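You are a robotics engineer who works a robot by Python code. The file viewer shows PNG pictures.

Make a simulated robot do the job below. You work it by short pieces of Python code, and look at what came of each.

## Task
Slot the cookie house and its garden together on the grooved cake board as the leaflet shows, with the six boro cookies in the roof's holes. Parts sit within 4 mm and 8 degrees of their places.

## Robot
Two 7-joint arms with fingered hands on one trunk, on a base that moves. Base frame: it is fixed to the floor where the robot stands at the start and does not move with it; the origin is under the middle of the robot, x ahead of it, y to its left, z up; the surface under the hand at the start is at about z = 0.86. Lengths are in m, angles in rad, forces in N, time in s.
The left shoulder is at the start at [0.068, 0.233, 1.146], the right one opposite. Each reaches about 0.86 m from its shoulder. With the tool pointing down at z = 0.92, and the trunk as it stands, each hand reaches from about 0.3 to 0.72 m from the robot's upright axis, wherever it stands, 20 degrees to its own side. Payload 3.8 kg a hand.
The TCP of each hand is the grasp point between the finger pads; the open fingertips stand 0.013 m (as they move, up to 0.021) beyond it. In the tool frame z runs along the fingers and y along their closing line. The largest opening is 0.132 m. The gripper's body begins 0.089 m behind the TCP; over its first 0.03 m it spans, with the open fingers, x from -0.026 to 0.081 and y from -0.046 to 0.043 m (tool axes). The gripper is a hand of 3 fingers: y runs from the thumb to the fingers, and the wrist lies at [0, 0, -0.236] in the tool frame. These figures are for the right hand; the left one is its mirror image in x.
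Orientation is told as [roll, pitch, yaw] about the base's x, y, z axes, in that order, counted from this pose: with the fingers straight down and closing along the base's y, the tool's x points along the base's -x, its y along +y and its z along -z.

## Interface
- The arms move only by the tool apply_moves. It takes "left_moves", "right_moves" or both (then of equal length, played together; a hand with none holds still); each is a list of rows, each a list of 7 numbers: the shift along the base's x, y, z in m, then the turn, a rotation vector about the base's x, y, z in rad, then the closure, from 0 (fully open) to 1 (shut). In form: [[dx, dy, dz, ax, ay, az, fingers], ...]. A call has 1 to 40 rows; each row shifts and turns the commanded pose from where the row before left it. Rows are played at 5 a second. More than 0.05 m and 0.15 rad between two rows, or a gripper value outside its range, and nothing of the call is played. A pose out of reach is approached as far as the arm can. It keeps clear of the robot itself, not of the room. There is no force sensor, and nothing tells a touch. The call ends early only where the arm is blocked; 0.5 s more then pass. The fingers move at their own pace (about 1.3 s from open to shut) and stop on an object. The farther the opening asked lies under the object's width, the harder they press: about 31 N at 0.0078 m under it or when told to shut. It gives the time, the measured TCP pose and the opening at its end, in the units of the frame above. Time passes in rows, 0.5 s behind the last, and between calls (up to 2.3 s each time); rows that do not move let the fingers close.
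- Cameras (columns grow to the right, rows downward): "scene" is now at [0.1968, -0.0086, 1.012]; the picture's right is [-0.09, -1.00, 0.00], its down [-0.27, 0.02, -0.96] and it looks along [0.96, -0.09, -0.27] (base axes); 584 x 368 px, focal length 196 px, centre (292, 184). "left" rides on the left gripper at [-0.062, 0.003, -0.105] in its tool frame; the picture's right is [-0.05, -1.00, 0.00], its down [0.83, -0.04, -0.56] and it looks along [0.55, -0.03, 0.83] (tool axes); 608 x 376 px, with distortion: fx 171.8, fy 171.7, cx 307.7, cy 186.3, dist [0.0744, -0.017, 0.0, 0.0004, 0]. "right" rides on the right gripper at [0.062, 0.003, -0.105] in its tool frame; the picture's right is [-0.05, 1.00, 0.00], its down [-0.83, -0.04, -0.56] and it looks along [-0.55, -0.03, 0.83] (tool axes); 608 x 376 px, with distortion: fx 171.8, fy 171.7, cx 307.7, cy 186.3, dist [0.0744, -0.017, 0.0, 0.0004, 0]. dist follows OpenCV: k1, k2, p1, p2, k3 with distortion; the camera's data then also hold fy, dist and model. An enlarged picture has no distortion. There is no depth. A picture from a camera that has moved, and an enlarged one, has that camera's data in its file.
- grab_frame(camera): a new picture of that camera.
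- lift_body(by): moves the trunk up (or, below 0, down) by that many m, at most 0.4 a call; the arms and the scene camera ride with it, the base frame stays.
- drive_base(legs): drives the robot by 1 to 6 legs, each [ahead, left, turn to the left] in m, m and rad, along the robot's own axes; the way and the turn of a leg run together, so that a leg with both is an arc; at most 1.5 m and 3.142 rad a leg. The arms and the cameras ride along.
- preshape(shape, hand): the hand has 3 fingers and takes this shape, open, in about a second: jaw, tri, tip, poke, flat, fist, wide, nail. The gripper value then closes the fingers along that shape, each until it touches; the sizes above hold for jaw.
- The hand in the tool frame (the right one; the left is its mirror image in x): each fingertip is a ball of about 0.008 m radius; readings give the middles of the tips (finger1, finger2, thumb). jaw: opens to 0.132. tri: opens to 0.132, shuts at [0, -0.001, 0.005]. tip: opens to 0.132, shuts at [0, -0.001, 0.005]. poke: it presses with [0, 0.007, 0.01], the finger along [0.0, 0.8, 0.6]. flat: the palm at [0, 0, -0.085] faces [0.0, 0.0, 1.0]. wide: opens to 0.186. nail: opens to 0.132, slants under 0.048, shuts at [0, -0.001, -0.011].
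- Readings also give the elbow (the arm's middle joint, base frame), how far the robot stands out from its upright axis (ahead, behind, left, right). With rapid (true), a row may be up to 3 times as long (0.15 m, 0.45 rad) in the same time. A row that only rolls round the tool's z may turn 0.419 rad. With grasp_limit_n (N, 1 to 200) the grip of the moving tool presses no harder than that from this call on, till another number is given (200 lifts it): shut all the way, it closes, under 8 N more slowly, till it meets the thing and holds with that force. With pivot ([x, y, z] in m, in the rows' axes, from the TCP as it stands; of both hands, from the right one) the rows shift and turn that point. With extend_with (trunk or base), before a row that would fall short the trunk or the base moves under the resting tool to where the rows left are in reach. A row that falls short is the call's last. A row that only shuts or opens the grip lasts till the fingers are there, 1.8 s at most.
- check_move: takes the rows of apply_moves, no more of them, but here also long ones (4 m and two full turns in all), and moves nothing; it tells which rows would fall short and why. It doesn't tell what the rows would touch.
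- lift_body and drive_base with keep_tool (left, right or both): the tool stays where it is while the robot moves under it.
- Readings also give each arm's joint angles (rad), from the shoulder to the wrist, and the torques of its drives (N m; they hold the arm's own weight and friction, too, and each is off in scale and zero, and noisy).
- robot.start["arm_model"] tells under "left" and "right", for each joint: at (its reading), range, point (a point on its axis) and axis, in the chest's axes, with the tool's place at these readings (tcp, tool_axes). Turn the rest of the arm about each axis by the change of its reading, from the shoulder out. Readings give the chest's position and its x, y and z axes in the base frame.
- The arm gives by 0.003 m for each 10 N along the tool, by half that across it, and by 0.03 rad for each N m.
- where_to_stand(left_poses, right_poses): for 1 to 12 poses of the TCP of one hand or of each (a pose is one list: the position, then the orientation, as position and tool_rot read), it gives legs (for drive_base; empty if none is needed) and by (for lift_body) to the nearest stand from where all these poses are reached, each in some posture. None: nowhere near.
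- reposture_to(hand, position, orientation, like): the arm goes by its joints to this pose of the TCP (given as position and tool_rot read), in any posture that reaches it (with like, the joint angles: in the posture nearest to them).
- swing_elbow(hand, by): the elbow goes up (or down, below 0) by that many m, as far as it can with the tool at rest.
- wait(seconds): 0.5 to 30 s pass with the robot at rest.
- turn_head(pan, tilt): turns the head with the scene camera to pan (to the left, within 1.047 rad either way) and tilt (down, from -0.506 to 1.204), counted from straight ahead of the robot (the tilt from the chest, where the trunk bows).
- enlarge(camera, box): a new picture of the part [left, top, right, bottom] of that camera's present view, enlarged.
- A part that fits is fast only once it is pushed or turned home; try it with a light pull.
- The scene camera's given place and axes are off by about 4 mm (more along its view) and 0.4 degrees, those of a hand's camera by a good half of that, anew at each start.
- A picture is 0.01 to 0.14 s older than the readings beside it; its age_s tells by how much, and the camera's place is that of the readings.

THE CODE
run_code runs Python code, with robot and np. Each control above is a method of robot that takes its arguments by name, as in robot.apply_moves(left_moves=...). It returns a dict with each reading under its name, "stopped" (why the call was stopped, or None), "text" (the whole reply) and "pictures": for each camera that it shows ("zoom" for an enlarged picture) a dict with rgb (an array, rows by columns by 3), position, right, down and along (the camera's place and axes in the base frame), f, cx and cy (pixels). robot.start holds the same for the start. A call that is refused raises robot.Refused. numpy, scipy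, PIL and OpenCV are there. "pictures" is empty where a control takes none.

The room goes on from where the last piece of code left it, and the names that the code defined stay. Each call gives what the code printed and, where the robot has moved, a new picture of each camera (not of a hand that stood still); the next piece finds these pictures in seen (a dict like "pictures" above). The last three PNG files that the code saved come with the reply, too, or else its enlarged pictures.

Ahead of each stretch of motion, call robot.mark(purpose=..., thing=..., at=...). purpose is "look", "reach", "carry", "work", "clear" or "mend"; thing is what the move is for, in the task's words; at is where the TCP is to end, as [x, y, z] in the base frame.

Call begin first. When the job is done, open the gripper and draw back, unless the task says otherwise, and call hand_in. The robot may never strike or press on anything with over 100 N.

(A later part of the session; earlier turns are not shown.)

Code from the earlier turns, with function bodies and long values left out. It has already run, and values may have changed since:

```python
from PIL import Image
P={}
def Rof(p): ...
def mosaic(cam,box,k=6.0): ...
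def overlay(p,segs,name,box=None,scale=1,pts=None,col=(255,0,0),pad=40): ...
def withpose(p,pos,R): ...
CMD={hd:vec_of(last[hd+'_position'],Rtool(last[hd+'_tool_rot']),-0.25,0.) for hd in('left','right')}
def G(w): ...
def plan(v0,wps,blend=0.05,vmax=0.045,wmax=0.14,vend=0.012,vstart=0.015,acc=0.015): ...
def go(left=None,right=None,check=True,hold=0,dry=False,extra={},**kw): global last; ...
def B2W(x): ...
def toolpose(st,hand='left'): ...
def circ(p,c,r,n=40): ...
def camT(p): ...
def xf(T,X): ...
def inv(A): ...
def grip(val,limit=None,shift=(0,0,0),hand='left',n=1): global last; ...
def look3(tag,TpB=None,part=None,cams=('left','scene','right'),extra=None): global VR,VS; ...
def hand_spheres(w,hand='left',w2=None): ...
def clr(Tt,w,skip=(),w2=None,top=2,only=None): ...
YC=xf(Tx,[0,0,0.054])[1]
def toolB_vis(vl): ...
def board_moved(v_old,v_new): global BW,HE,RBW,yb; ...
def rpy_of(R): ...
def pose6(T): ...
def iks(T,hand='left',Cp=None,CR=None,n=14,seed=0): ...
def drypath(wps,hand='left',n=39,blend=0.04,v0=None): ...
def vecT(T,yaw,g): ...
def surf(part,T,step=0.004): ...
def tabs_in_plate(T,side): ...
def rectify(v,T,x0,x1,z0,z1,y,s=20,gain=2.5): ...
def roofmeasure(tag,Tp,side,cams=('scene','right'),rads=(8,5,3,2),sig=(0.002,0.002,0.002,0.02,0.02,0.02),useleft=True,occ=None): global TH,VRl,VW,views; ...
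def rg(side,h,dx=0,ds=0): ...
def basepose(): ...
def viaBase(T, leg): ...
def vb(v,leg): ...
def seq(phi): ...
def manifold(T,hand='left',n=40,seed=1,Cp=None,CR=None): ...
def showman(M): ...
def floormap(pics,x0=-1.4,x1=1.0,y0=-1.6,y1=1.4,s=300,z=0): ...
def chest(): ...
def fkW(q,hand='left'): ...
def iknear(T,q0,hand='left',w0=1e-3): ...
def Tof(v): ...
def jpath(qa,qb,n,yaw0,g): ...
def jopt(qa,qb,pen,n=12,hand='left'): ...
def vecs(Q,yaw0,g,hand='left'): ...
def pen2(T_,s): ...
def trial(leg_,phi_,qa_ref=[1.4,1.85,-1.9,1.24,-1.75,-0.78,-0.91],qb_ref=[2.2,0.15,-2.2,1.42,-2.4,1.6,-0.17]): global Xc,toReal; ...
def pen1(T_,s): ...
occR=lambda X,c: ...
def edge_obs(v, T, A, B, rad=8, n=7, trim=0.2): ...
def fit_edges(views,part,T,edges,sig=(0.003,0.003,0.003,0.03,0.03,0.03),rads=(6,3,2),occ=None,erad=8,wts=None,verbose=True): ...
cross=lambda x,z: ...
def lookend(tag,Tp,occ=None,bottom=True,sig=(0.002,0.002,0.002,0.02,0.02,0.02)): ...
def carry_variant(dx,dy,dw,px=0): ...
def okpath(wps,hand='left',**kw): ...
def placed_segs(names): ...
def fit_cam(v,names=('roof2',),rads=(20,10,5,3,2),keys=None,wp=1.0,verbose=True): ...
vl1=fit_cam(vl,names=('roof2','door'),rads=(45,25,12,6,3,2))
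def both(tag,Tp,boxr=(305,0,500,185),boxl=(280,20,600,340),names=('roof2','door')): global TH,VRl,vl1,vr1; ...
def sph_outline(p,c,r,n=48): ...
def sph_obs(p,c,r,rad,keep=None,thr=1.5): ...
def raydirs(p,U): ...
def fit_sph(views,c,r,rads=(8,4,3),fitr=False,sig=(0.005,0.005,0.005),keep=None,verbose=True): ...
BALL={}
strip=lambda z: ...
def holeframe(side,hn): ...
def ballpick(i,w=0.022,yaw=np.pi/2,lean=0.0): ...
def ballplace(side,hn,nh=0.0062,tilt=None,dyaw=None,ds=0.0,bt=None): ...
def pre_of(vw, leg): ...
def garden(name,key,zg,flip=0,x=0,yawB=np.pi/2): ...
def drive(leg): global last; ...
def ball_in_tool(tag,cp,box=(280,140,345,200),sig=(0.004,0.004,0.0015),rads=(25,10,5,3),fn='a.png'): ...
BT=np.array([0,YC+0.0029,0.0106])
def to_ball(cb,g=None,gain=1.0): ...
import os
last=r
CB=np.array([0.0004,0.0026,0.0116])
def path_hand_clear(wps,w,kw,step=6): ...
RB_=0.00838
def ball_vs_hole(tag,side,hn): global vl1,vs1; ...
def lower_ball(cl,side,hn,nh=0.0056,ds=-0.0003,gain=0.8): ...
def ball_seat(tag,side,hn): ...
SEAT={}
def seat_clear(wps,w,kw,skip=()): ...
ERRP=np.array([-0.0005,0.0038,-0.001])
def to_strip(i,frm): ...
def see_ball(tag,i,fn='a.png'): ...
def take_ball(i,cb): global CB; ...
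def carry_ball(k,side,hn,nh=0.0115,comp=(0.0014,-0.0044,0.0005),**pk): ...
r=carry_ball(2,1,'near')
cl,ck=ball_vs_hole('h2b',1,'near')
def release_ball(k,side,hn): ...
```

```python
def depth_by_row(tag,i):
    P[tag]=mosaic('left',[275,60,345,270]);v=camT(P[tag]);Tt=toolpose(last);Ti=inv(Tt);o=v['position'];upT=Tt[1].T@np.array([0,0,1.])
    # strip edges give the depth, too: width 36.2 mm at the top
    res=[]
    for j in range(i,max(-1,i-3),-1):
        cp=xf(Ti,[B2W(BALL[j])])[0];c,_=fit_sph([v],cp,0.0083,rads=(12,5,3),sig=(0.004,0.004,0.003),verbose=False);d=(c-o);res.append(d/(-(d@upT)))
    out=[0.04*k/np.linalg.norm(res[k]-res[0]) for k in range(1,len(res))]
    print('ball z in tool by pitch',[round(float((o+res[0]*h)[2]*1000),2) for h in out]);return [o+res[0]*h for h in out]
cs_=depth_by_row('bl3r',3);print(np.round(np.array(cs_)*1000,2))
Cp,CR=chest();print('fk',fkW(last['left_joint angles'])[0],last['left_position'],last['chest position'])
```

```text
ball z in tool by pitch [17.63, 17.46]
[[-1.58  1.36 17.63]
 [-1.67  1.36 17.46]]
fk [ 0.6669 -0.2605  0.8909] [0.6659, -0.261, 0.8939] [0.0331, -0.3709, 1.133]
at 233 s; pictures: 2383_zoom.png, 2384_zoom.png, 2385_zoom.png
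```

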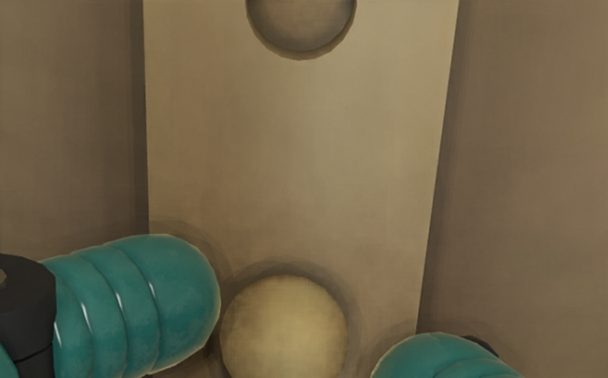

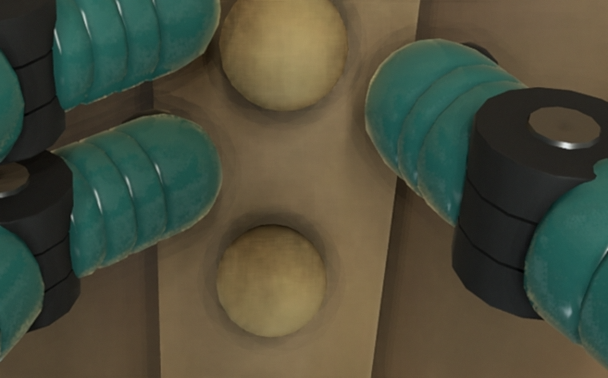

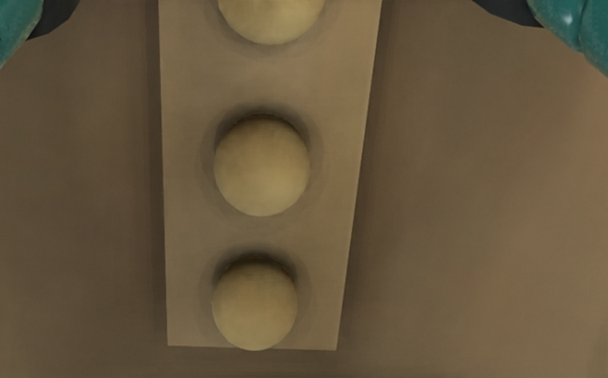

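```python
def see_ball(tag,i,fn='a.png'):
    cp=xf(inv(toolpose(last)),[B2W(BALL[i])])[0];P[tag]=mosaic('left',[270,135,345,200]);v=camT(P[tag])
    c,_=fit_sph([v],cp,0.0083,rads=(14,6,3),sig=(0.004,0.004,0.003),verbose=False);o=v['position'];z=0.8*c[2]+0.2*cp[2];c2=o+(c-o)*(z-o[2])/(c[2]-o[2])
    print('ball in tool: arm',(cp*1000).round(2),'seen',(c*1000).round(2),'used',(c2*1000).round(2))
    overlay(v,[circ(v,c,0.0083)],fn,box='auto',pad=130,scale=2,pts=fit_sph.OB[0]);return c2
def take_ball(i,cb):
    global CB
    v=to_ball(cb,G(0.015));v[2]-=0.0001
    go(left=[v],vstart=0.003,vend=0.002,vmax=0.004,acc=0.002)
    c=see_ball('bl%db'%i,i,'b.png')
    if np.abs(c-BT)[:2].max()>0.0018 or not 0.0095<c[2]<0.0122: print('not centred');return None
    r=grip(1.0,3);see_ball('bl%dc'%i,i,'c.png');CB=np.array([0.0005,0.0027,c[2]+0.0005])
    return c if 0.003<r['left_width']<0.0085 else None
c=take_ball(3,np.array([-0.0016,0.00136,0.01755]))
if c is not None:
    r=carry_ball(3,1,'top',comp=(0.0012,-0.0032,0.0003))
    if r: cl,ck=ball_vs_hole('h3',1,'top')
```

```text
3 rows; t 234.4 stopped None
left meas [ 0.6683 -0.261   0.8849 -0.0084 -0.0017  1.415   0.0153] err mm/mrad [-0.6  3.2 -0.  -8.4 -1.8  4.3] q [1.815, 1.042, -1.546, 1.229, -1.37, 1.367, 0.661]
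ball in tool: arm [ 0.85  3.95 10.49] seen [-0.09  3.3   9.96] used [-0.03  3.3  10.07]
t 235.3 stopped None
left meas [ 0.6683 -0.2613  0.8848 -0.0084 -0.0017  1.415   0.0084] err mm/mrad [-0.6  2.9 -0.1 -8.4 -1.8  4.3] q [1.815, 1.042, -1.546, 1.229, -1.368, 1.367, 0.661]
[[-0.012, 0.0126, 0.0051], [0.012, 0.0123, 0.0047], [0.0, -0.0124, 0.0038]]
ball in tool: arm [ 0.55  4.   10.39] seen [-0.19  2.84  9.2 ] used [-0.06  2.84  9.44]
clear (4.7, 'roof1', 45) 16.6
12 rows; t 238.0 stopped None
left meas [ 0.479  -0.3318  0.979  -0.5766  0.0926  1.4086  0.0083] err mm/mrad [-1.7  1.5 -2.2 -8.7  0.8 -2.2] q [1.813, 1.539, -1.393, 2.08, -1.031, 0.949, 0.902]
cam fit: board 42 0.22 parts 557 0.09 inl 551
left cam shift [0.19 1.67 0.77]
sphere [ 0.72  2.81 10.56] r 8.38 n [28] med 0.4
board fit: med 0.044 inl 598 / 602
scene cam shift mm [-0.28 -1.11 -0.13]
ball vs hole (x, down-slope, out): left cam [-0.19 -0.06 10.67] arm [-0.43 -0.77  8.96]
at 238 s; pictures: scene, left, b.png, c.png, a.png
```

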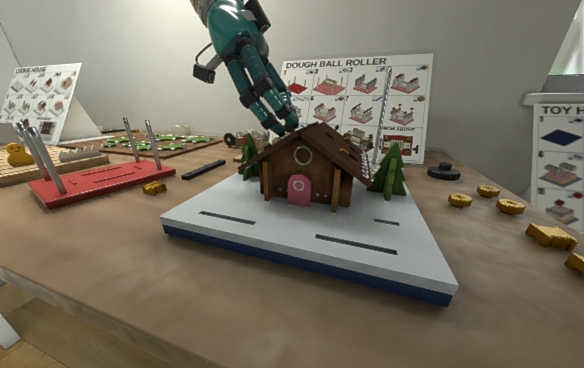

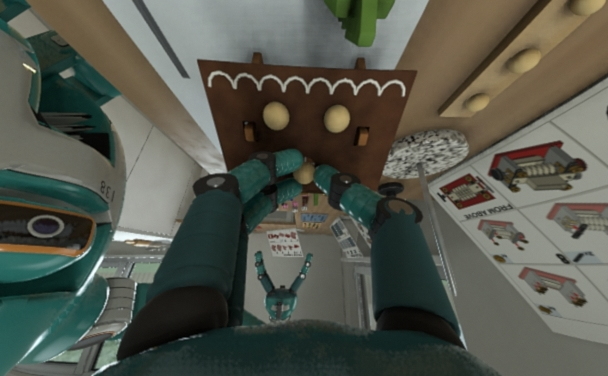

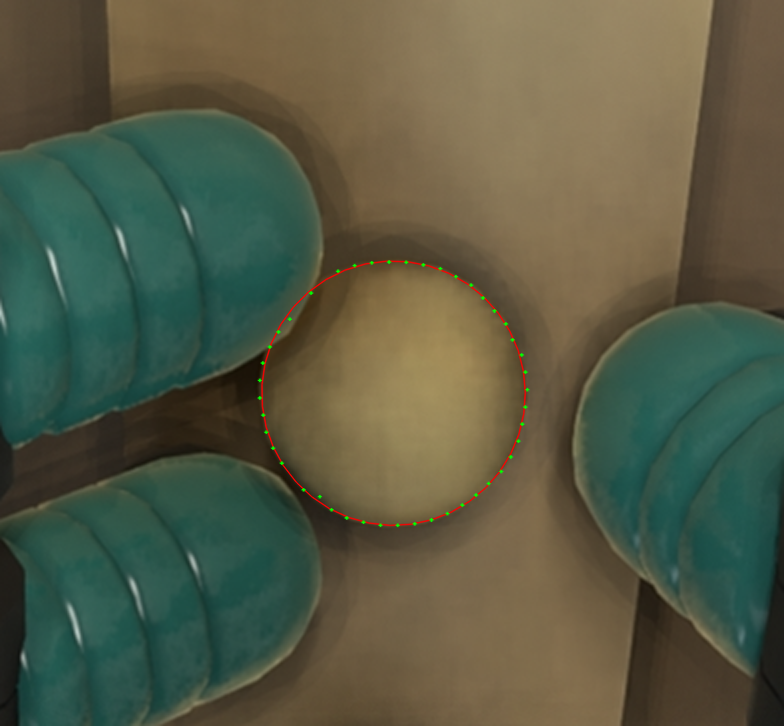

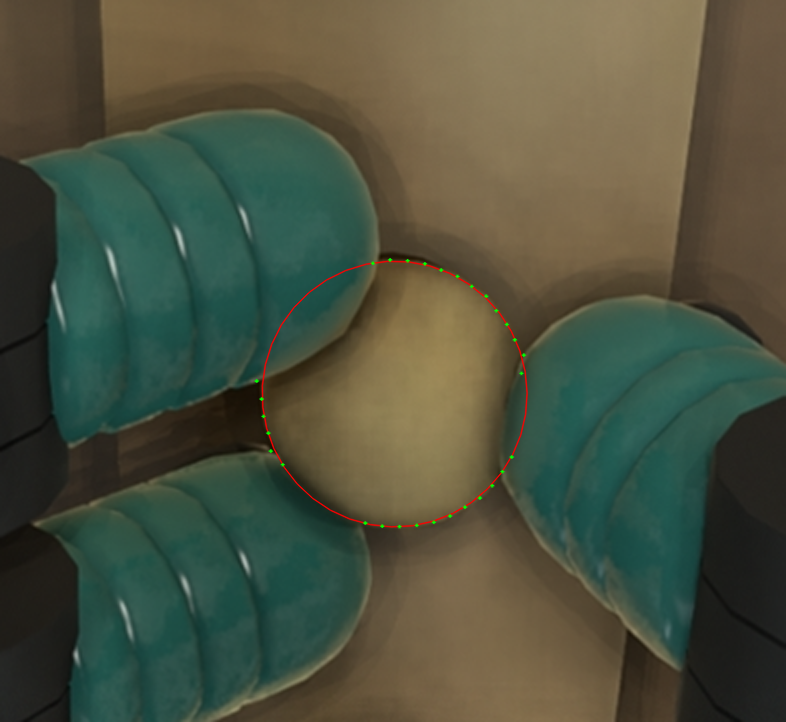

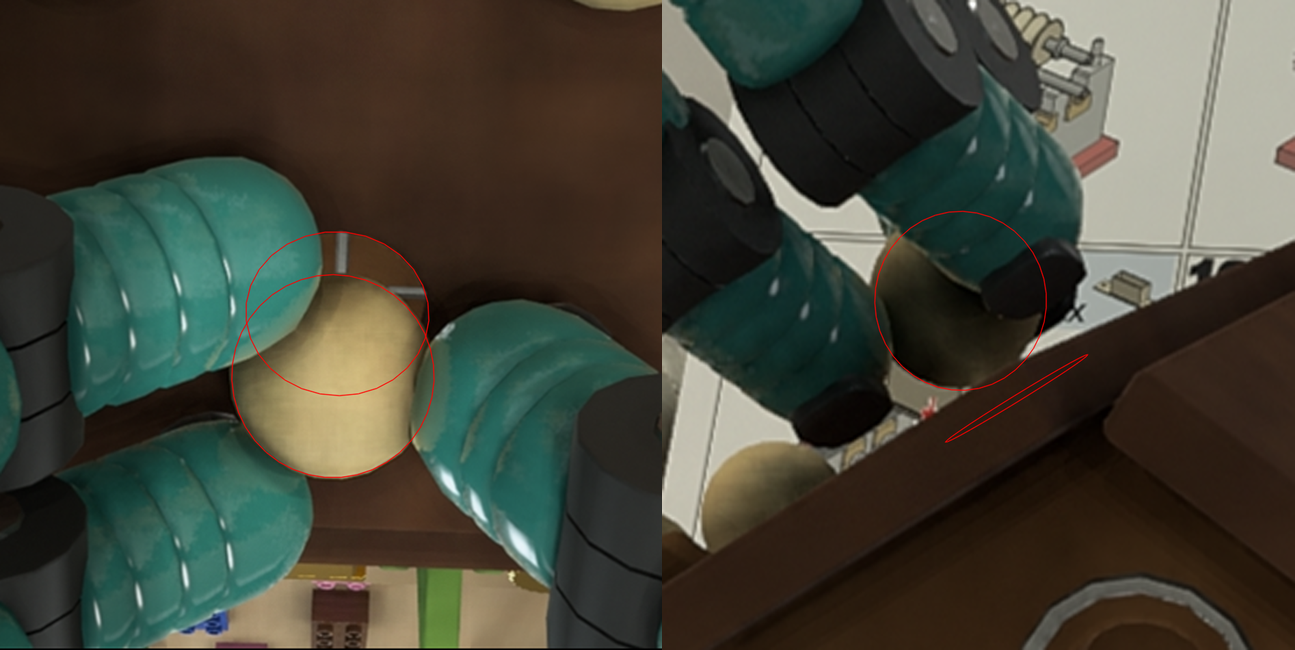

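```python
lower_ball(cl,1,'top',nh=0.0063,ds=-0.0005,gain=0.8)
cl,ck=ball_vs_hole('h3b',1,'top')
```

```text
3 rows; t 238.8 stopped None
left meas [ 0.48   -0.3339  0.9768 -0.5766  0.0926  1.4086  0.0083] err mm/mrad [-0.4  2.  -0.9 -8.7  0.8 -2.2] q [1.808, 1.531, -1.396, 2.079, -1.04, 0.941, 0.908]
cam fit: board 43 0.35 parts 567 0.13 inl 571
left cam shift [-0.41  1.03 -0.23]
sphere [ 0.71  2.93 10.56] r 8.38 n [30] med 0.46
board fit: med 0.046 inl 599 / 602
scene cam shift mm [-0.17 -1.12 -0.23]
ball vs hole (x, down-slope, out): left cam [ 0.39 -0.51  6.63] arm [ 0.77 -1.17  6.07]
at 239 s; pictures: scene, left, a.png
```

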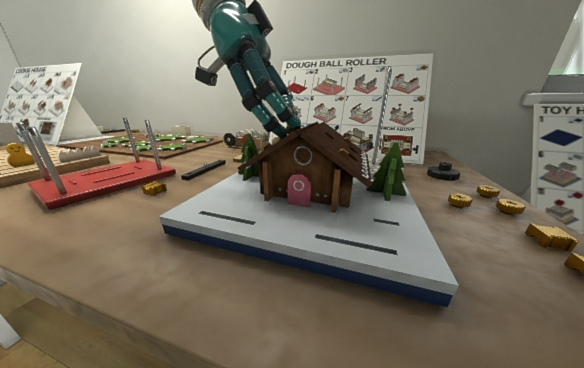

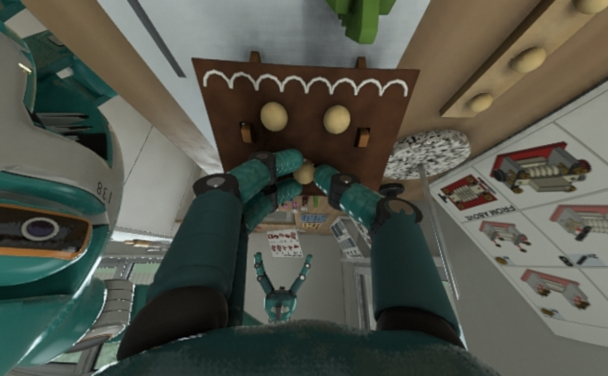

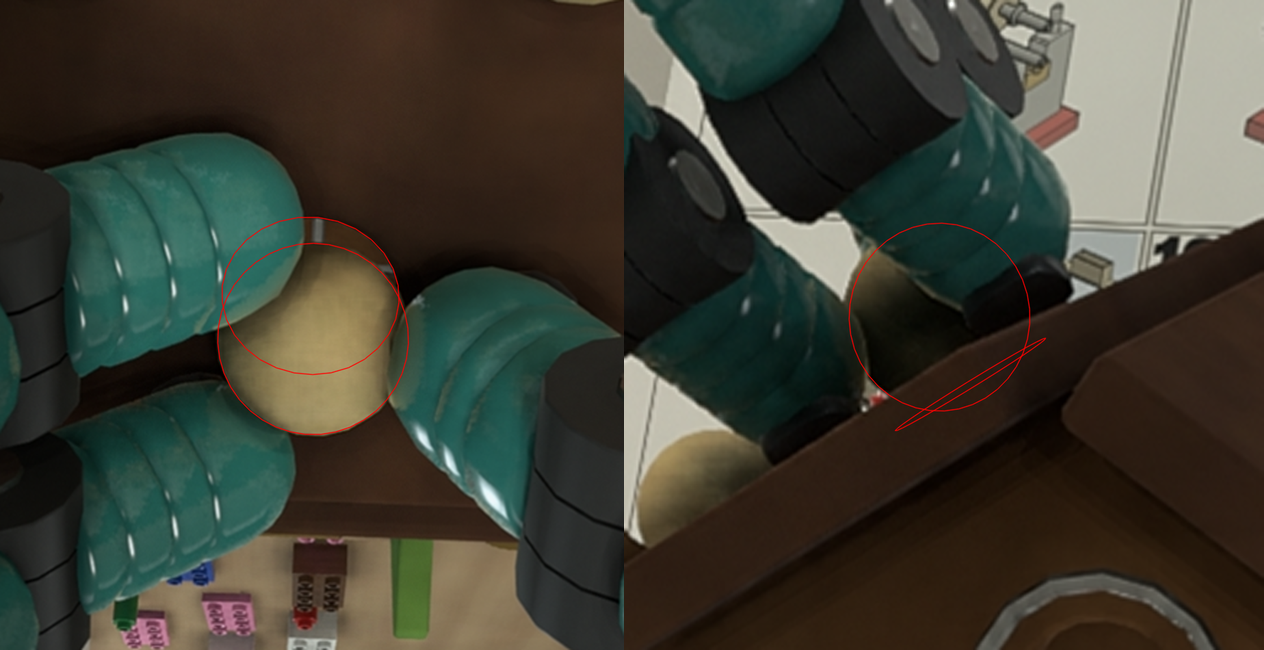

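```python
if release_ball(3,1,'top'): cb=to_strip(2,(1,'top'))
```

```text
t 239.7 stopped None
left meas [ 0.48   -0.3337  0.9769 -0.5768  0.0915  1.4089  0.012 ] err mm/mrad [-0.4  2.2 -0.8 -8.9 -0.2 -1.9] q [1.808, 1.531, -1.396, 2.079, -1.04, 0.942, 0.908]
[[-0.0122, 0.0141, 0.005], [0.0116, 0.0157, 0.005], [-0.0006, -0.0146, 0.0034]]
seat: by size [ 0.01 -0.04  4.16]  on the axis at 4.23 mm, miss 0.03
clear (8.7, 'roof1', 45) 13.9
11 rows; t 242.3 stopped None
left meas [ 0.6607 -0.3019  0.8921 -0.0049  0.0008  1.413   0.0171] err mm/mrad [-0.7  3.2  0.1 -4.9  0.7  2.2] q [1.88, 0.983, -1.562, 1.237, -1.354, 1.384, 0.737]
ball in tool: arm [-0.75  2.55 17.69] seen [-1.51  1.48 16.67] used [-1.4   1.48 16.88]
at 242 s; pictures: scene, left, c.png, a.png
```

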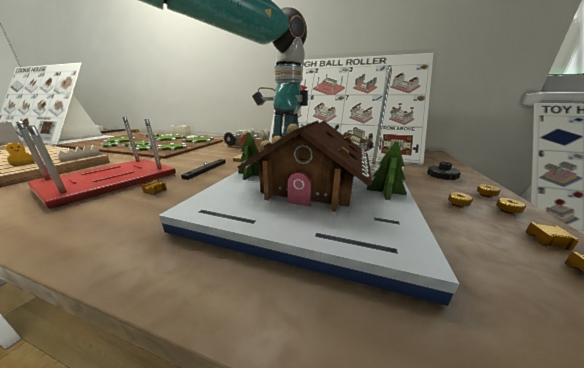

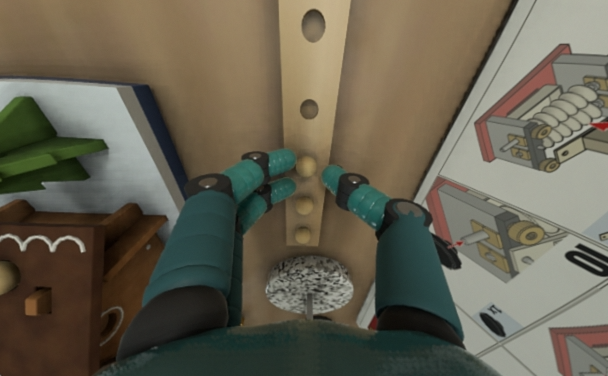

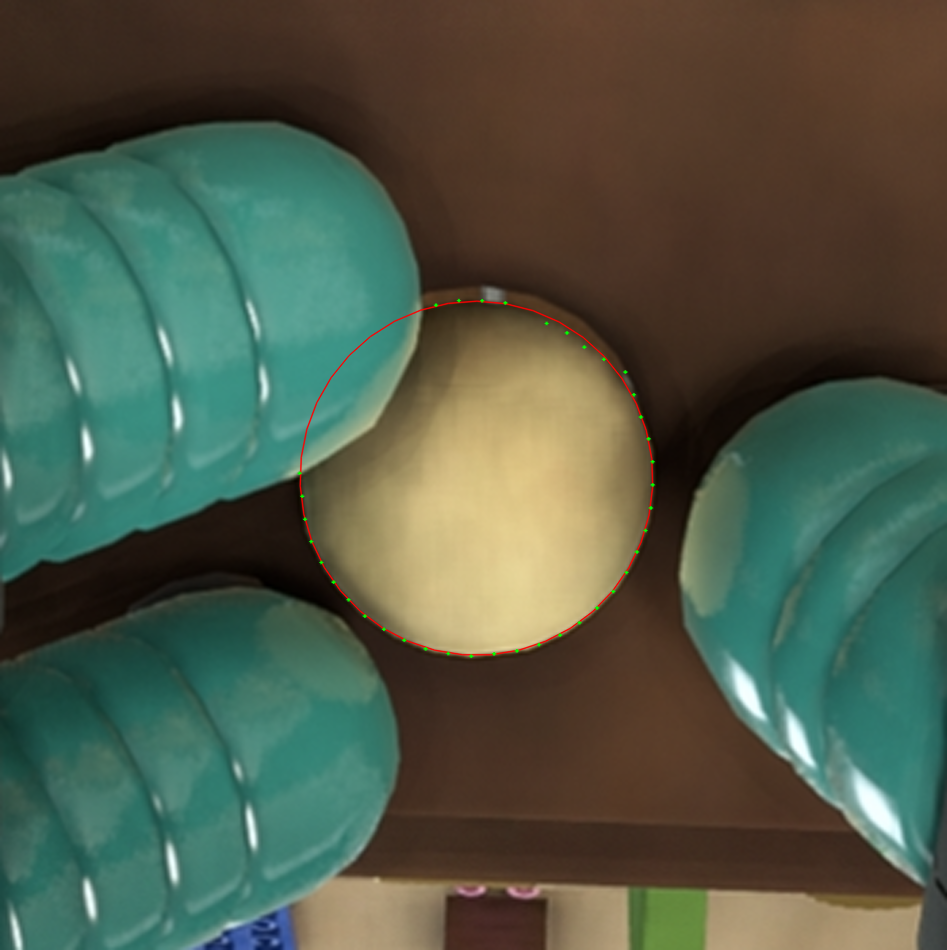

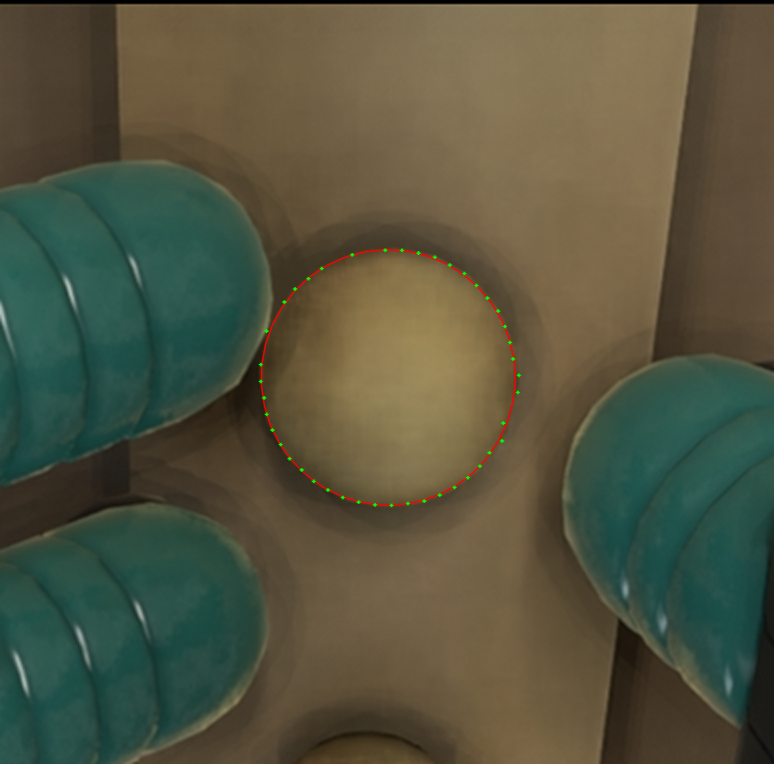

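```python
BT=np.array([0,YC+0.0029,0.0109])
ROD=np.array([B2W(np.array([0.222,-0.093,z])) for z in np.linspace(-0.02,0.25,40)])
def rod_clear(wps,kw):
    D,T_=plan(CMD['left'],wps,**kw);S=hand_spheres(0.02)
    return round(min(float((np.linalg.norm(xf(Tof(d),S[:,:3])[:,None]-ROD[None],axis=2)-S[:,3][:,None]).min()) for d in D[::6])*1000-4,1)
def carry_ball(k,side,hn,nh=0.0115,comp=(0.0012,-0.003,0.0005),**pk):
    g=ballplace(side,hn,nh,bt=CB,**pk);g[:3]+=comp;c,n,d=holeframe(side,hn)
    robot.mark(purpose='carry',thing='boro cookie %d'%k,at=ballplace(side,hn,**pk)[:3].tolist())
    w3=g.copy();w3[:3]+=RBW@n*0.025;w3[2]=max(w3[2],1.0 if side>0 else 1.015)
    w1=CMD['left'].copy();w1[2]=0.985 if side>0 else 1.0
    w2=w1+(w3-w1)*0.5;w2[2]=max(w3[2],1.005 if side>0 else 1.02)+0.008
    wps=[w1,w2,w3,g];kw=dict(blend=0.035,vend=0.005,vstart=0.006,vmax=0.04,acc=0.012)
    cl=path_hand_clear(wps,0.006,kw);sc=seat_clear(wps,0.006,kw);rc=rod_clear(wps,kw);print('clear',cl,sc,rc)
    if cl[0]>3 and sc>5 and rc>25: return go(left=wps,**kw)
c=take_ball(2,cb)
if c is not None:
    r=carry_ball(4,-1,'far')
    if r: cl,ck=ball_vs_hole('h4',-1,'far')
```

```text
3 rows; t 243.2 stopped None
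left meas [ 0.6622 -0.2996  0.8846 -0.0049  0.0008  1.413   0.0143] err mm/mrad [-0.5  4.3 -1.3 -4.9  0.7  2.2] q [1.869, 0.979, -1.564, 1.227, -1.358, 1.375, 0.73]
ball in tool: arm [ 1.79  3.67 10.2 ] seen [ 0.19  2.76 10.54] used [ 0.15  2.76 10.47]
t 244.1 stopped None
left meas [ 0.6624 -0.2995  0.8848 -0.0049  0.0008  1.413   0.0068] err mm/mrad [-0.3  4.4 -1.1 -4.9  0.7  2.2] q [1.871, 0.979, -1.564, 1.229, -1.358, 1.375, 0.73]
[[-0.0118, 0.0115, 0.0045], [0.0119, 0.0125, 0.0047], [0.0005, -0.0119, 0.0042]]
ball in tool: arm [ 1.92  3.85 10.4 ] seen [ 0.4   3.11 10.51] used [ 0.39  3.11 10.49]
clear (11.1, 'roof2', 45) 66.1 58.0
13 rows; t 247.1 stopped None
left meas [ 0.4837 -0.4378  0.9579  0.5637 -0.09    0.933   0.0051] err mm/mrad [-0.2  2.4 -3.1 -4.2  1.6  2.3] q [2.318, 0.429, -1.857, 1.363, -1.159, 1.737, 0.866]
cam fit: board 225 0.18 parts 369 0.27 inl 490
left cam shift [-0.08 -2.08  0.88]
sphere [ 0.6   2.68 10.97] r 8.38 n [20] med 0.13
board fit: med 0.043 inl 601 / 605
scene cam shift mm [-0.14 -1.06 -0.24]
ball vs hole (x, down-slope, out): left cam [ 1.11  3.14 11.34] arm [1.15 1.99 9.54]
at 247 s; pictures: scene, left, b.png, c.png, a.png
```

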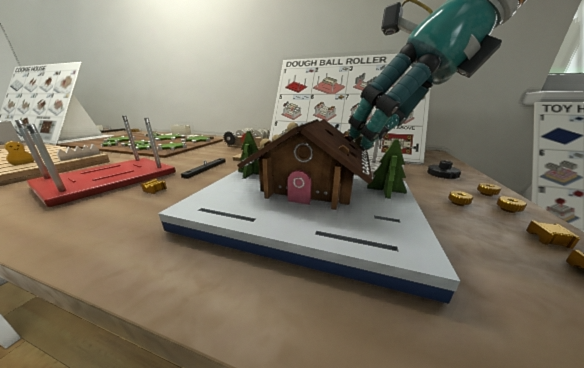

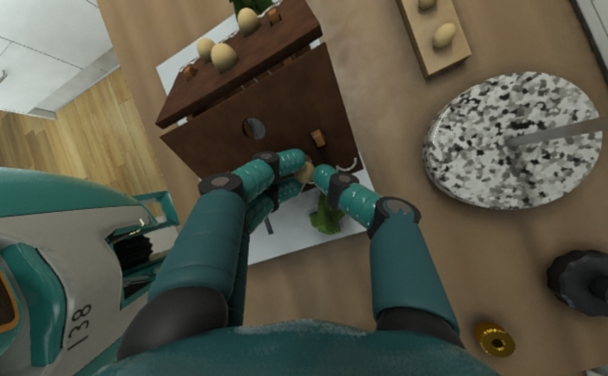

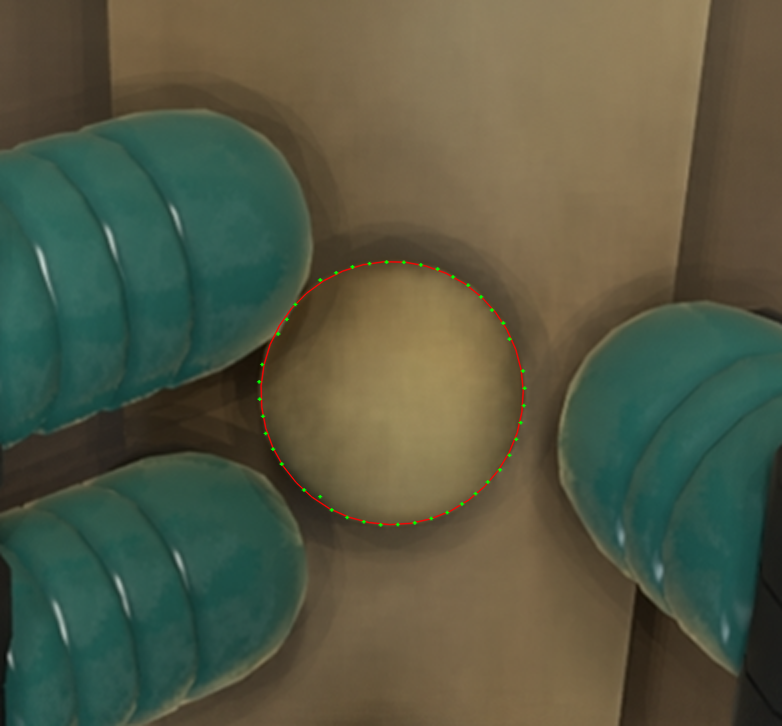

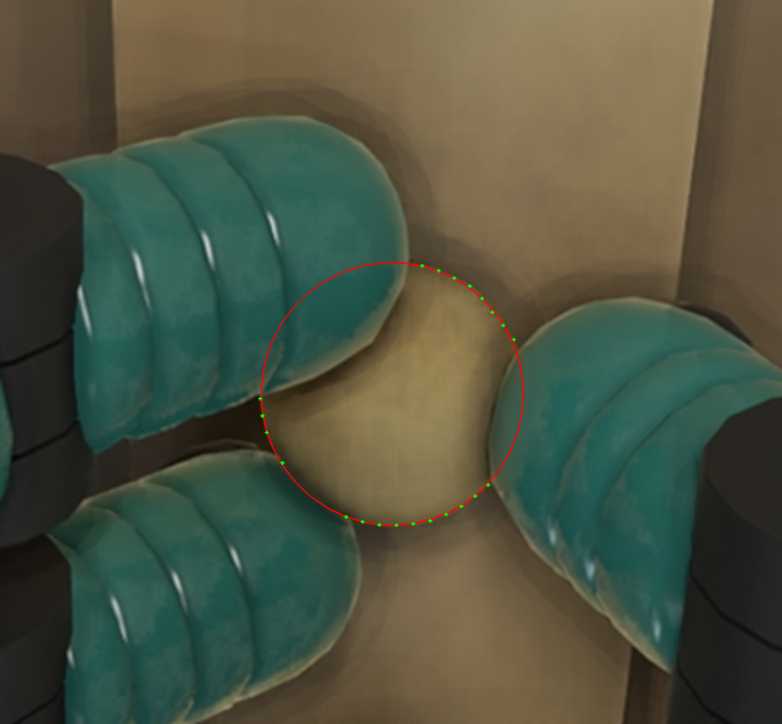

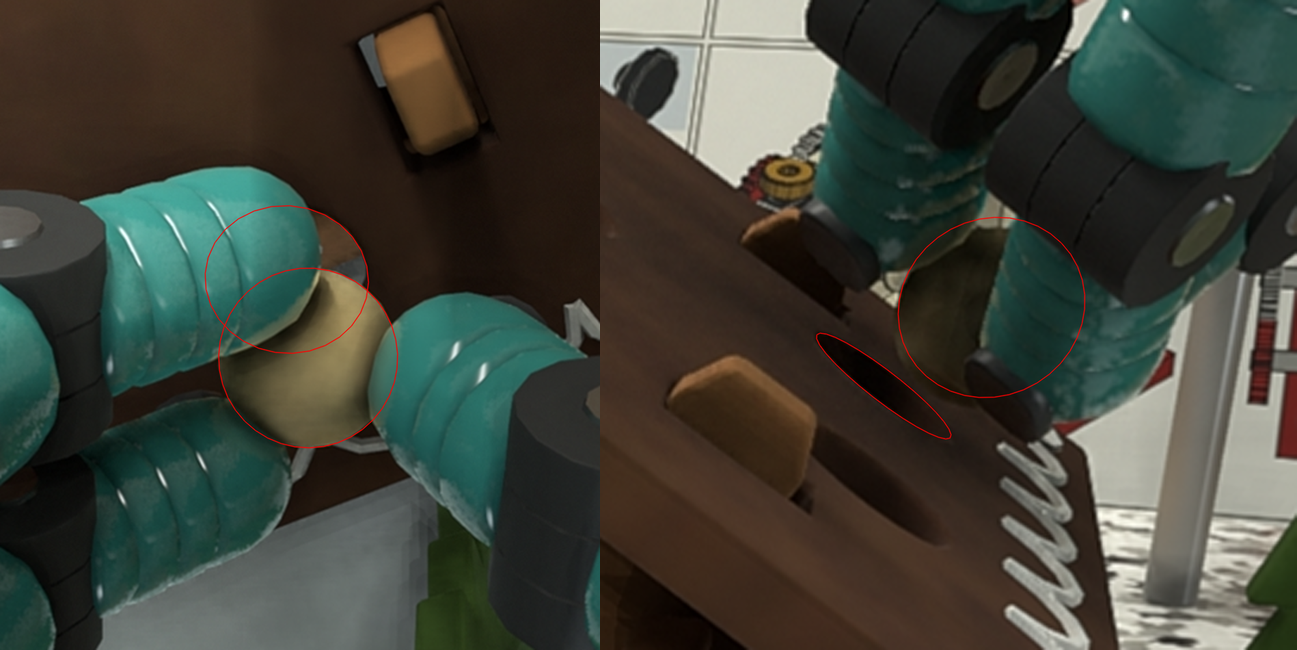

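```python
def twoview(cl,side,hn):
    c,n,d=holeframe(side,hn);o=vl1['position'];ray_=(cl-o)/np.linalg.norm(cl-o)
    c2,_=fit_sph([vl1,vs1],cl,RB_,rads=(7,4,3),sig=(0.002,0.002,0.002))
    print('two views',np.round([(c2-c)[0]*1000,(c2-c)@d*1000,(c2-c)@n*1000],2),'in tool',(xf(inv(toolB_vis(vl1)),[c2])[0]*1000).round(2))
    overlay(vs1,[circ(vs1,c2,RB_)],'b.png',box='auto',pad=40,scale=4,pts=fit_sph.OB[1])
    im=np.clip(np.array(Image.open('b.png')).astype(float)*1.8,0,255).astype(np.uint8);Image.fromarray(im).save('b.png');return c2
c2=twoview(cl,-1,'far')
```

```text
sphere [ 51.   -64.5   64.69] r 8.38 n [19, 20] med 0.35
two views [ 0.91  3.52 10.46] in tool [ 1.04  2.68 11.85]
at 247 s; pictures: b.png
```

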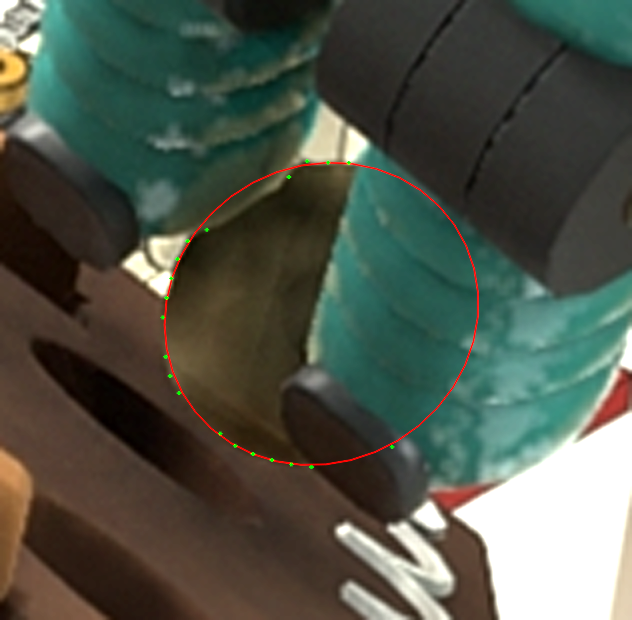

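```python
def lower_ball(cl,side,hn,nh=0.0056,ds=-0.0003,gain=0.8,first=0.3):
    c,n,d=holeframe(side,hn);e=c+n*nh+d*ds-cl;en=(e@n)*n;et=(e-en)*gain
    w1=CMD['left'].copy();w1[:3]+=RBW@(et+en*first);w2=CMD['left'].copy();w2[:3]+=RBW@(et+en)
    return go(left=[w1,w2],blend=0.001,vstart=0.003,vmax=0.004,vend=0.0012,acc=0.0015)
lower_ball(c2,-1,'far',nh=0.0060,ds=-0.0003,gain=0.95)
cl,ck=ball_vs_hole('h4b',-1,'far');c2=twoview(cl,-1,'far')
```

```text
3 rows; t 248.0 stopped None
left meas [ 0.4834 -0.4325  0.9577  0.5625 -0.0917  0.9325  0.0051] err mm/mrad [-0.5  2.1 -1.6 -5.4 -0.1  1.8] q [2.32, 0.447, -1.857, 1.391, -1.162, 1.73, 0.874]
cam fit: board 227 0.19 parts 487 0.35 inl 499
left cam shift [-0.54 -1.73  0.49]
sphere [ 0.57  2.71 10.97] r 8.38 n [20] med 0.08
board fit: med 0.047 inl 600 / 603
scene cam shift mm [-0.19 -1.07 -0.18]
ball vs hole (x, down-slope, out): left cam [-0.66 -1.2   7.9 ] arm [ 0.02 -2.31  6.55]
sphere [ 49.23 -59.06  64.1 ] r 8.38 n [20, 21] med 0.39
two views [-0.86 -0.75  7.01] in tool [ 1.06  2.68 11.85]
at 248 s; pictures: scene, left, a.png, b.png
```

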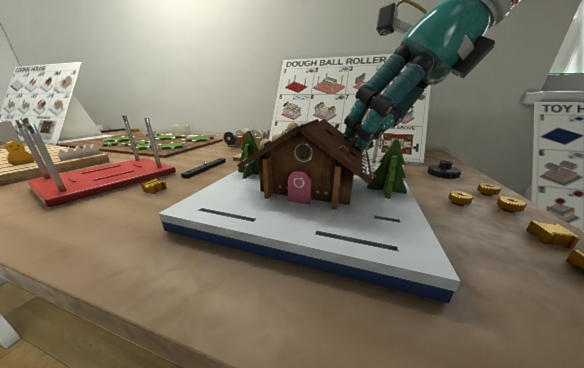

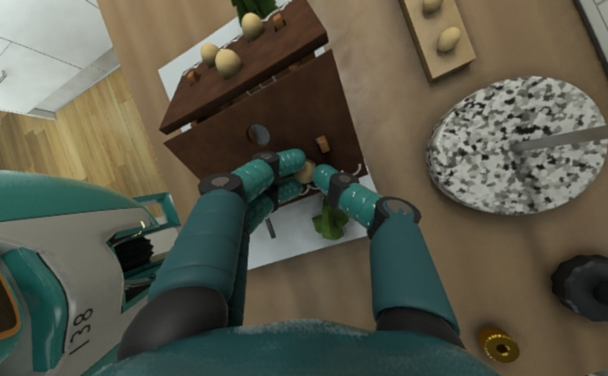

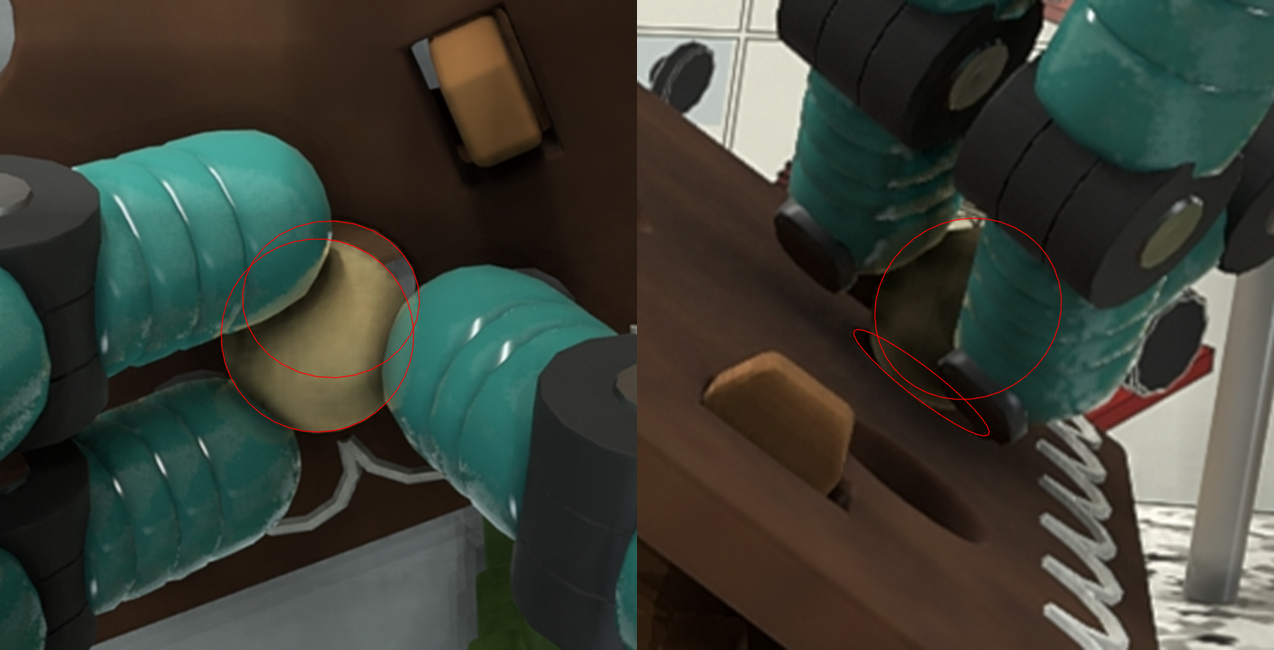

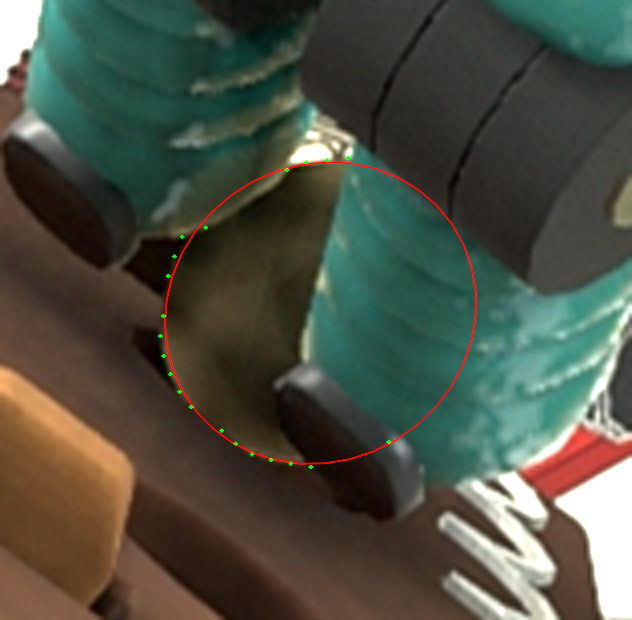

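```python
c,n,d=holeframe(-1,'far');v=CMD['left'].copy();v[:3]+=RBW@(-n*0.0012+np.array([0.0003,0,0]))
go(left=[v],vstart=0.0015,vend=0.0015)
def ball_seat(tag,side,hn):
    global vs1
    c,n,d=holeframe(side,hn);roofn='roof1' if side>0 else 'roof2'
    P[tag]=mosaic('left',[150,20,420,300]);q=vl1;v=fit_cam(withpose(P[tag],q['position'],Rof(q)),names=(roofn,),rads=(10,5,3,2),verbose=False)
    vs1=look3(tag,cams=('scene',),extra=np.array([c+[0,0,0.04]]))['scene']
    cf,_=fit_sph([v,vs1] if side<0 else [v],c+n*0.004,RB_,rads=(12,6,3),sig=(0.003,0.003,0.003),verbose=False)
    print('seat (x, down-slope, out)',np.round([(cf-c)[0]*1000,(cf-c)@d*1000,(cf-c)@n*1000],2))
    overlay(vs1,[circ(vs1,cf,RB_)],'a.png',box='auto',pad=110,scale=3);return cf
def release_ball(k,side,hn):
    robot.mark(purpose='clear',thing='boro cookie %d'%k,at=CMD['left'][:3].tolist())
    grip(G(0.0135),n=1);s=ball_seat('hs%d'%k,side,hn);c,n,d=holeframe(side,hn);os.replace('a.png','c.png')
    ok=np.linalg.norm(s-c-n*0.004)<0.0015
    if ok: SEAT[(side,hn)]=s
    return ok
def to_strip(i,frm):
    side,hn=frm;c,n,d=holeframe(side,hn)
    g=ballpick(i,0.019);g[:3]-=ERRP;g[2]+=0.006
    w1=CMD['left'].copy();w1[:3]+=RBW@n*0.025;w1[6]=G(0.017)
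    w1b=w1.copy();w1b[2]=1.015
    w3=g.copy();w3[2]=1.0
    w2=w1b+(w3-w1b)*0.5;w2[2]=1.028
    wps=[w1,w1b,w2,w3,g];kw=dict(blend=[0.012,0.025,0.04,0.04],vend=0.005,vstart=0.005,vmax=0.042,acc=0.012)
    D,T_=plan(CMD['left'],wps,**kw);cl=min(x[0] for x in [clr(Tof(d_),0.017,top=1) for d_ in D[8::5]] if x);sc=seat_clear(wps,0.017,kw,skip=(frm,));rc=rod_clear(wps,kw);print('clear',cl,sc,rc)
    robot.mark(purpose='reach',thing='boro cookie %d'%(6-i),at=ballpick(i)[:3].tolist())
    if cl[0]>3 and sc>3 and rc>25:
        r=go(left=wps,**kw)
        if r: return see_ball('bl%d'%i,i)
if release_ball(4,-1,'far'): cb=to_strip(1,(-1,'far'))
```

```text
1 rows; t 248.5 stopped None
left meas [ 0.484  -0.4328  0.9577  0.5662 -0.0886  0.933   0.0051] err mm/mrad [-0.3  1.2 -0.5 -1.7  3.   2.2] q [2.318, 0.45, -1.859, 1.393, -1.162, 1.728, 0.873]
t 249.6 stopped None
left meas [ 0.484  -0.4327  0.9579  0.5662 -0.0886  0.933   0.0127] err mm/mrad [-0.3  1.3 -0.3 -1.7  3.   2.2] q [2.32, 0.45, -1.859, 1.393, -1.162, 1.728, 0.873]
[[-0.012, 0.0151, 0.0052], [0.0116, 0.0164, 0.0044], [-0.0004, -0.0153, 0.0041]]
board fit: med 0.043 inl 599 / 603
scene cam shift mm [-0.22 -1.07 -0.19]
seat (x, down-slope, out) [ 0.14 -0.01  4.1 ]
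clear (10.4, 'roof2', 45) 56.8 49.0
13 rows; t 252.6 stopped None
left meas [ 0.6549 -0.3398  0.8929 -0.0066 -0.003   1.413   0.0164] err mm/mrad [-0.3  4.7  0.6 -6.6 -3.1  2.3] q [2.012, 0.883, -1.785, 1.192, -1.199, 1.279, 0.75]
ball in tool: arm [ 0.8   2.73 18.49] seen [-0.03  2.88 17.81] used [ 0.04  2.88 17.95]
at 253 s; pictures: scene, left, c.png, a.png
```

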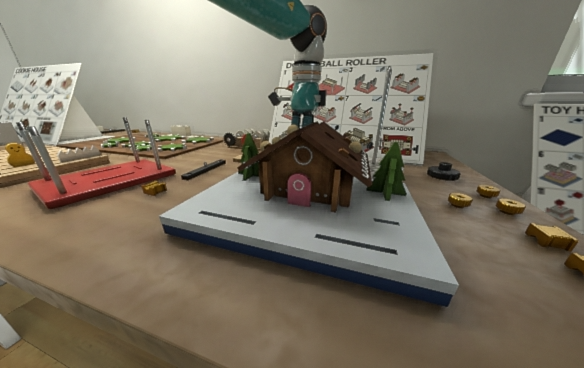

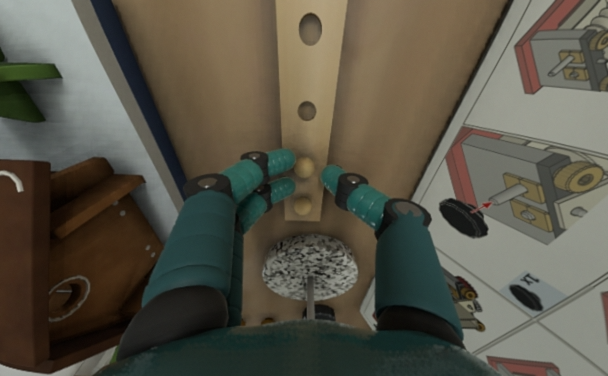

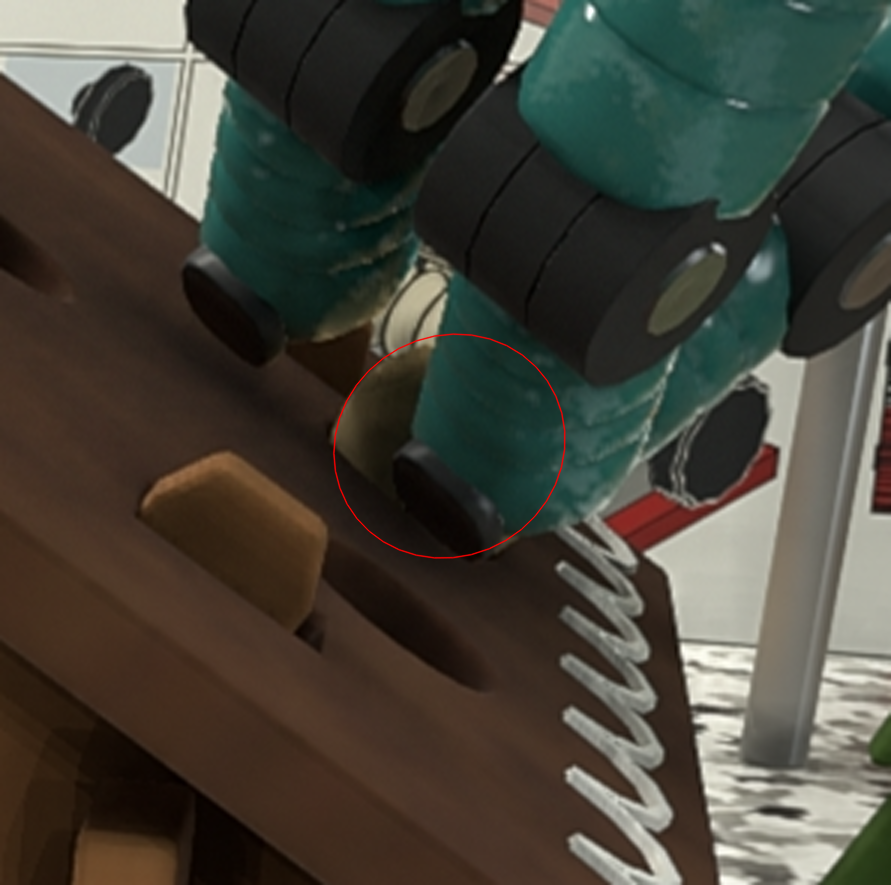

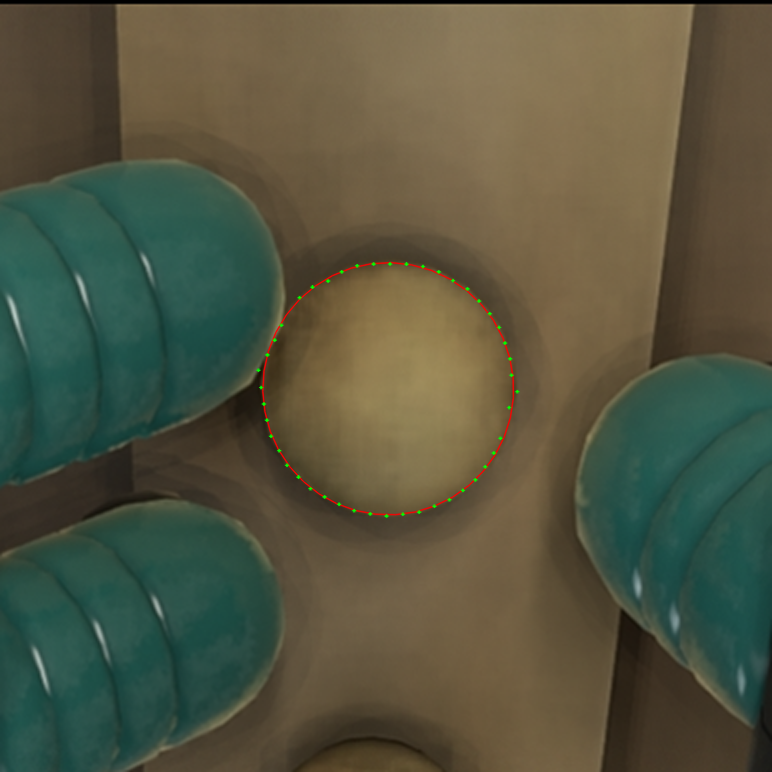

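```python
c=take_ball(1,cb)
if c is not None:
    CB=CB+np.array([0.0003,0,0.0006])
    r=carry_ball(5,-1,'near',comp=(0.0004,-0.0008,0.002))
    if r: cl,ck=ball_vs_hole('h5',-1,'near');c2=twoview(cl,-1,'near')
```

```text
3 rows; t 253.6 stopped None
left meas [ 0.6542 -0.341   0.8848 -0.0066 -0.003   1.413   0.0137] err mm/mrad [-0.8  3.5 -0.4 -6.6 -3.1  2.3] q [2.002, 0.878, -1.787, 1.194, -1.204, 1.267, 0.756]
ball in tool: arm [-0.45  2.19 10.38] seen [-1.53  2.13  9.77] used [-1.46  2.13  9.89]
t 254.5 stopped None
left meas [ 0.6543 -0.3412  0.8848 -0.0066 -0.003   1.413   0.0063] err mm/mrad [-0.7  3.3 -0.4 -6.6 -3.1  2.3] q [2.002, 0.878, -1.787, 1.194, -1.204, 1.267, 0.756]
[[-0.0123, 0.0135, 0.0043], [0.0122, 0.0096, 0.0048], [-0.0006, -0.013, 0.0039]]
ball in tool: arm [-0.63  2.32 10.38] seen [-1.74  2.    9.91] used [-1.69  2.   10.01]
clear (11.3, 'roof2', 45) 14.9 60.7
13 rows; t 257.6 stopped None
left meas [ 0.4428 -0.4283  0.9622  0.564  -0.0837  0.9356  0.0041] err mm/mrad [-0.9  3.5 -0.6 -3.9  8.   4.9] q [2.29, 0.454, -1.817, 1.515, -1.147, 1.716, 0.995]
cam fit: board 303 0.27 parts 584 0.46 inl 599
left cam shift [ 0.41 -1.26 -0.25]
sphere [ 0.3   2.48 10.99] r 8.38 n [15] med 0.5
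board fit: med 0.04 inl 599 / 602
scene cam shift mm [-0.27 -1.06 -0.16]
ball vs hole (x, down-slope, out): left cam [-0.03 -2.11 11.73] arm [-0.49 -3.25 11.29]
sphere [ 10.31 -59.39  69.51] r 8.38 n [23, 15] med 0.46
two views [ 0.23 -3.71 11.45] in tool [-1.24  2.99 11.27]
at 258 s; pictures: scene, left, c.png, a.png, b.png
```

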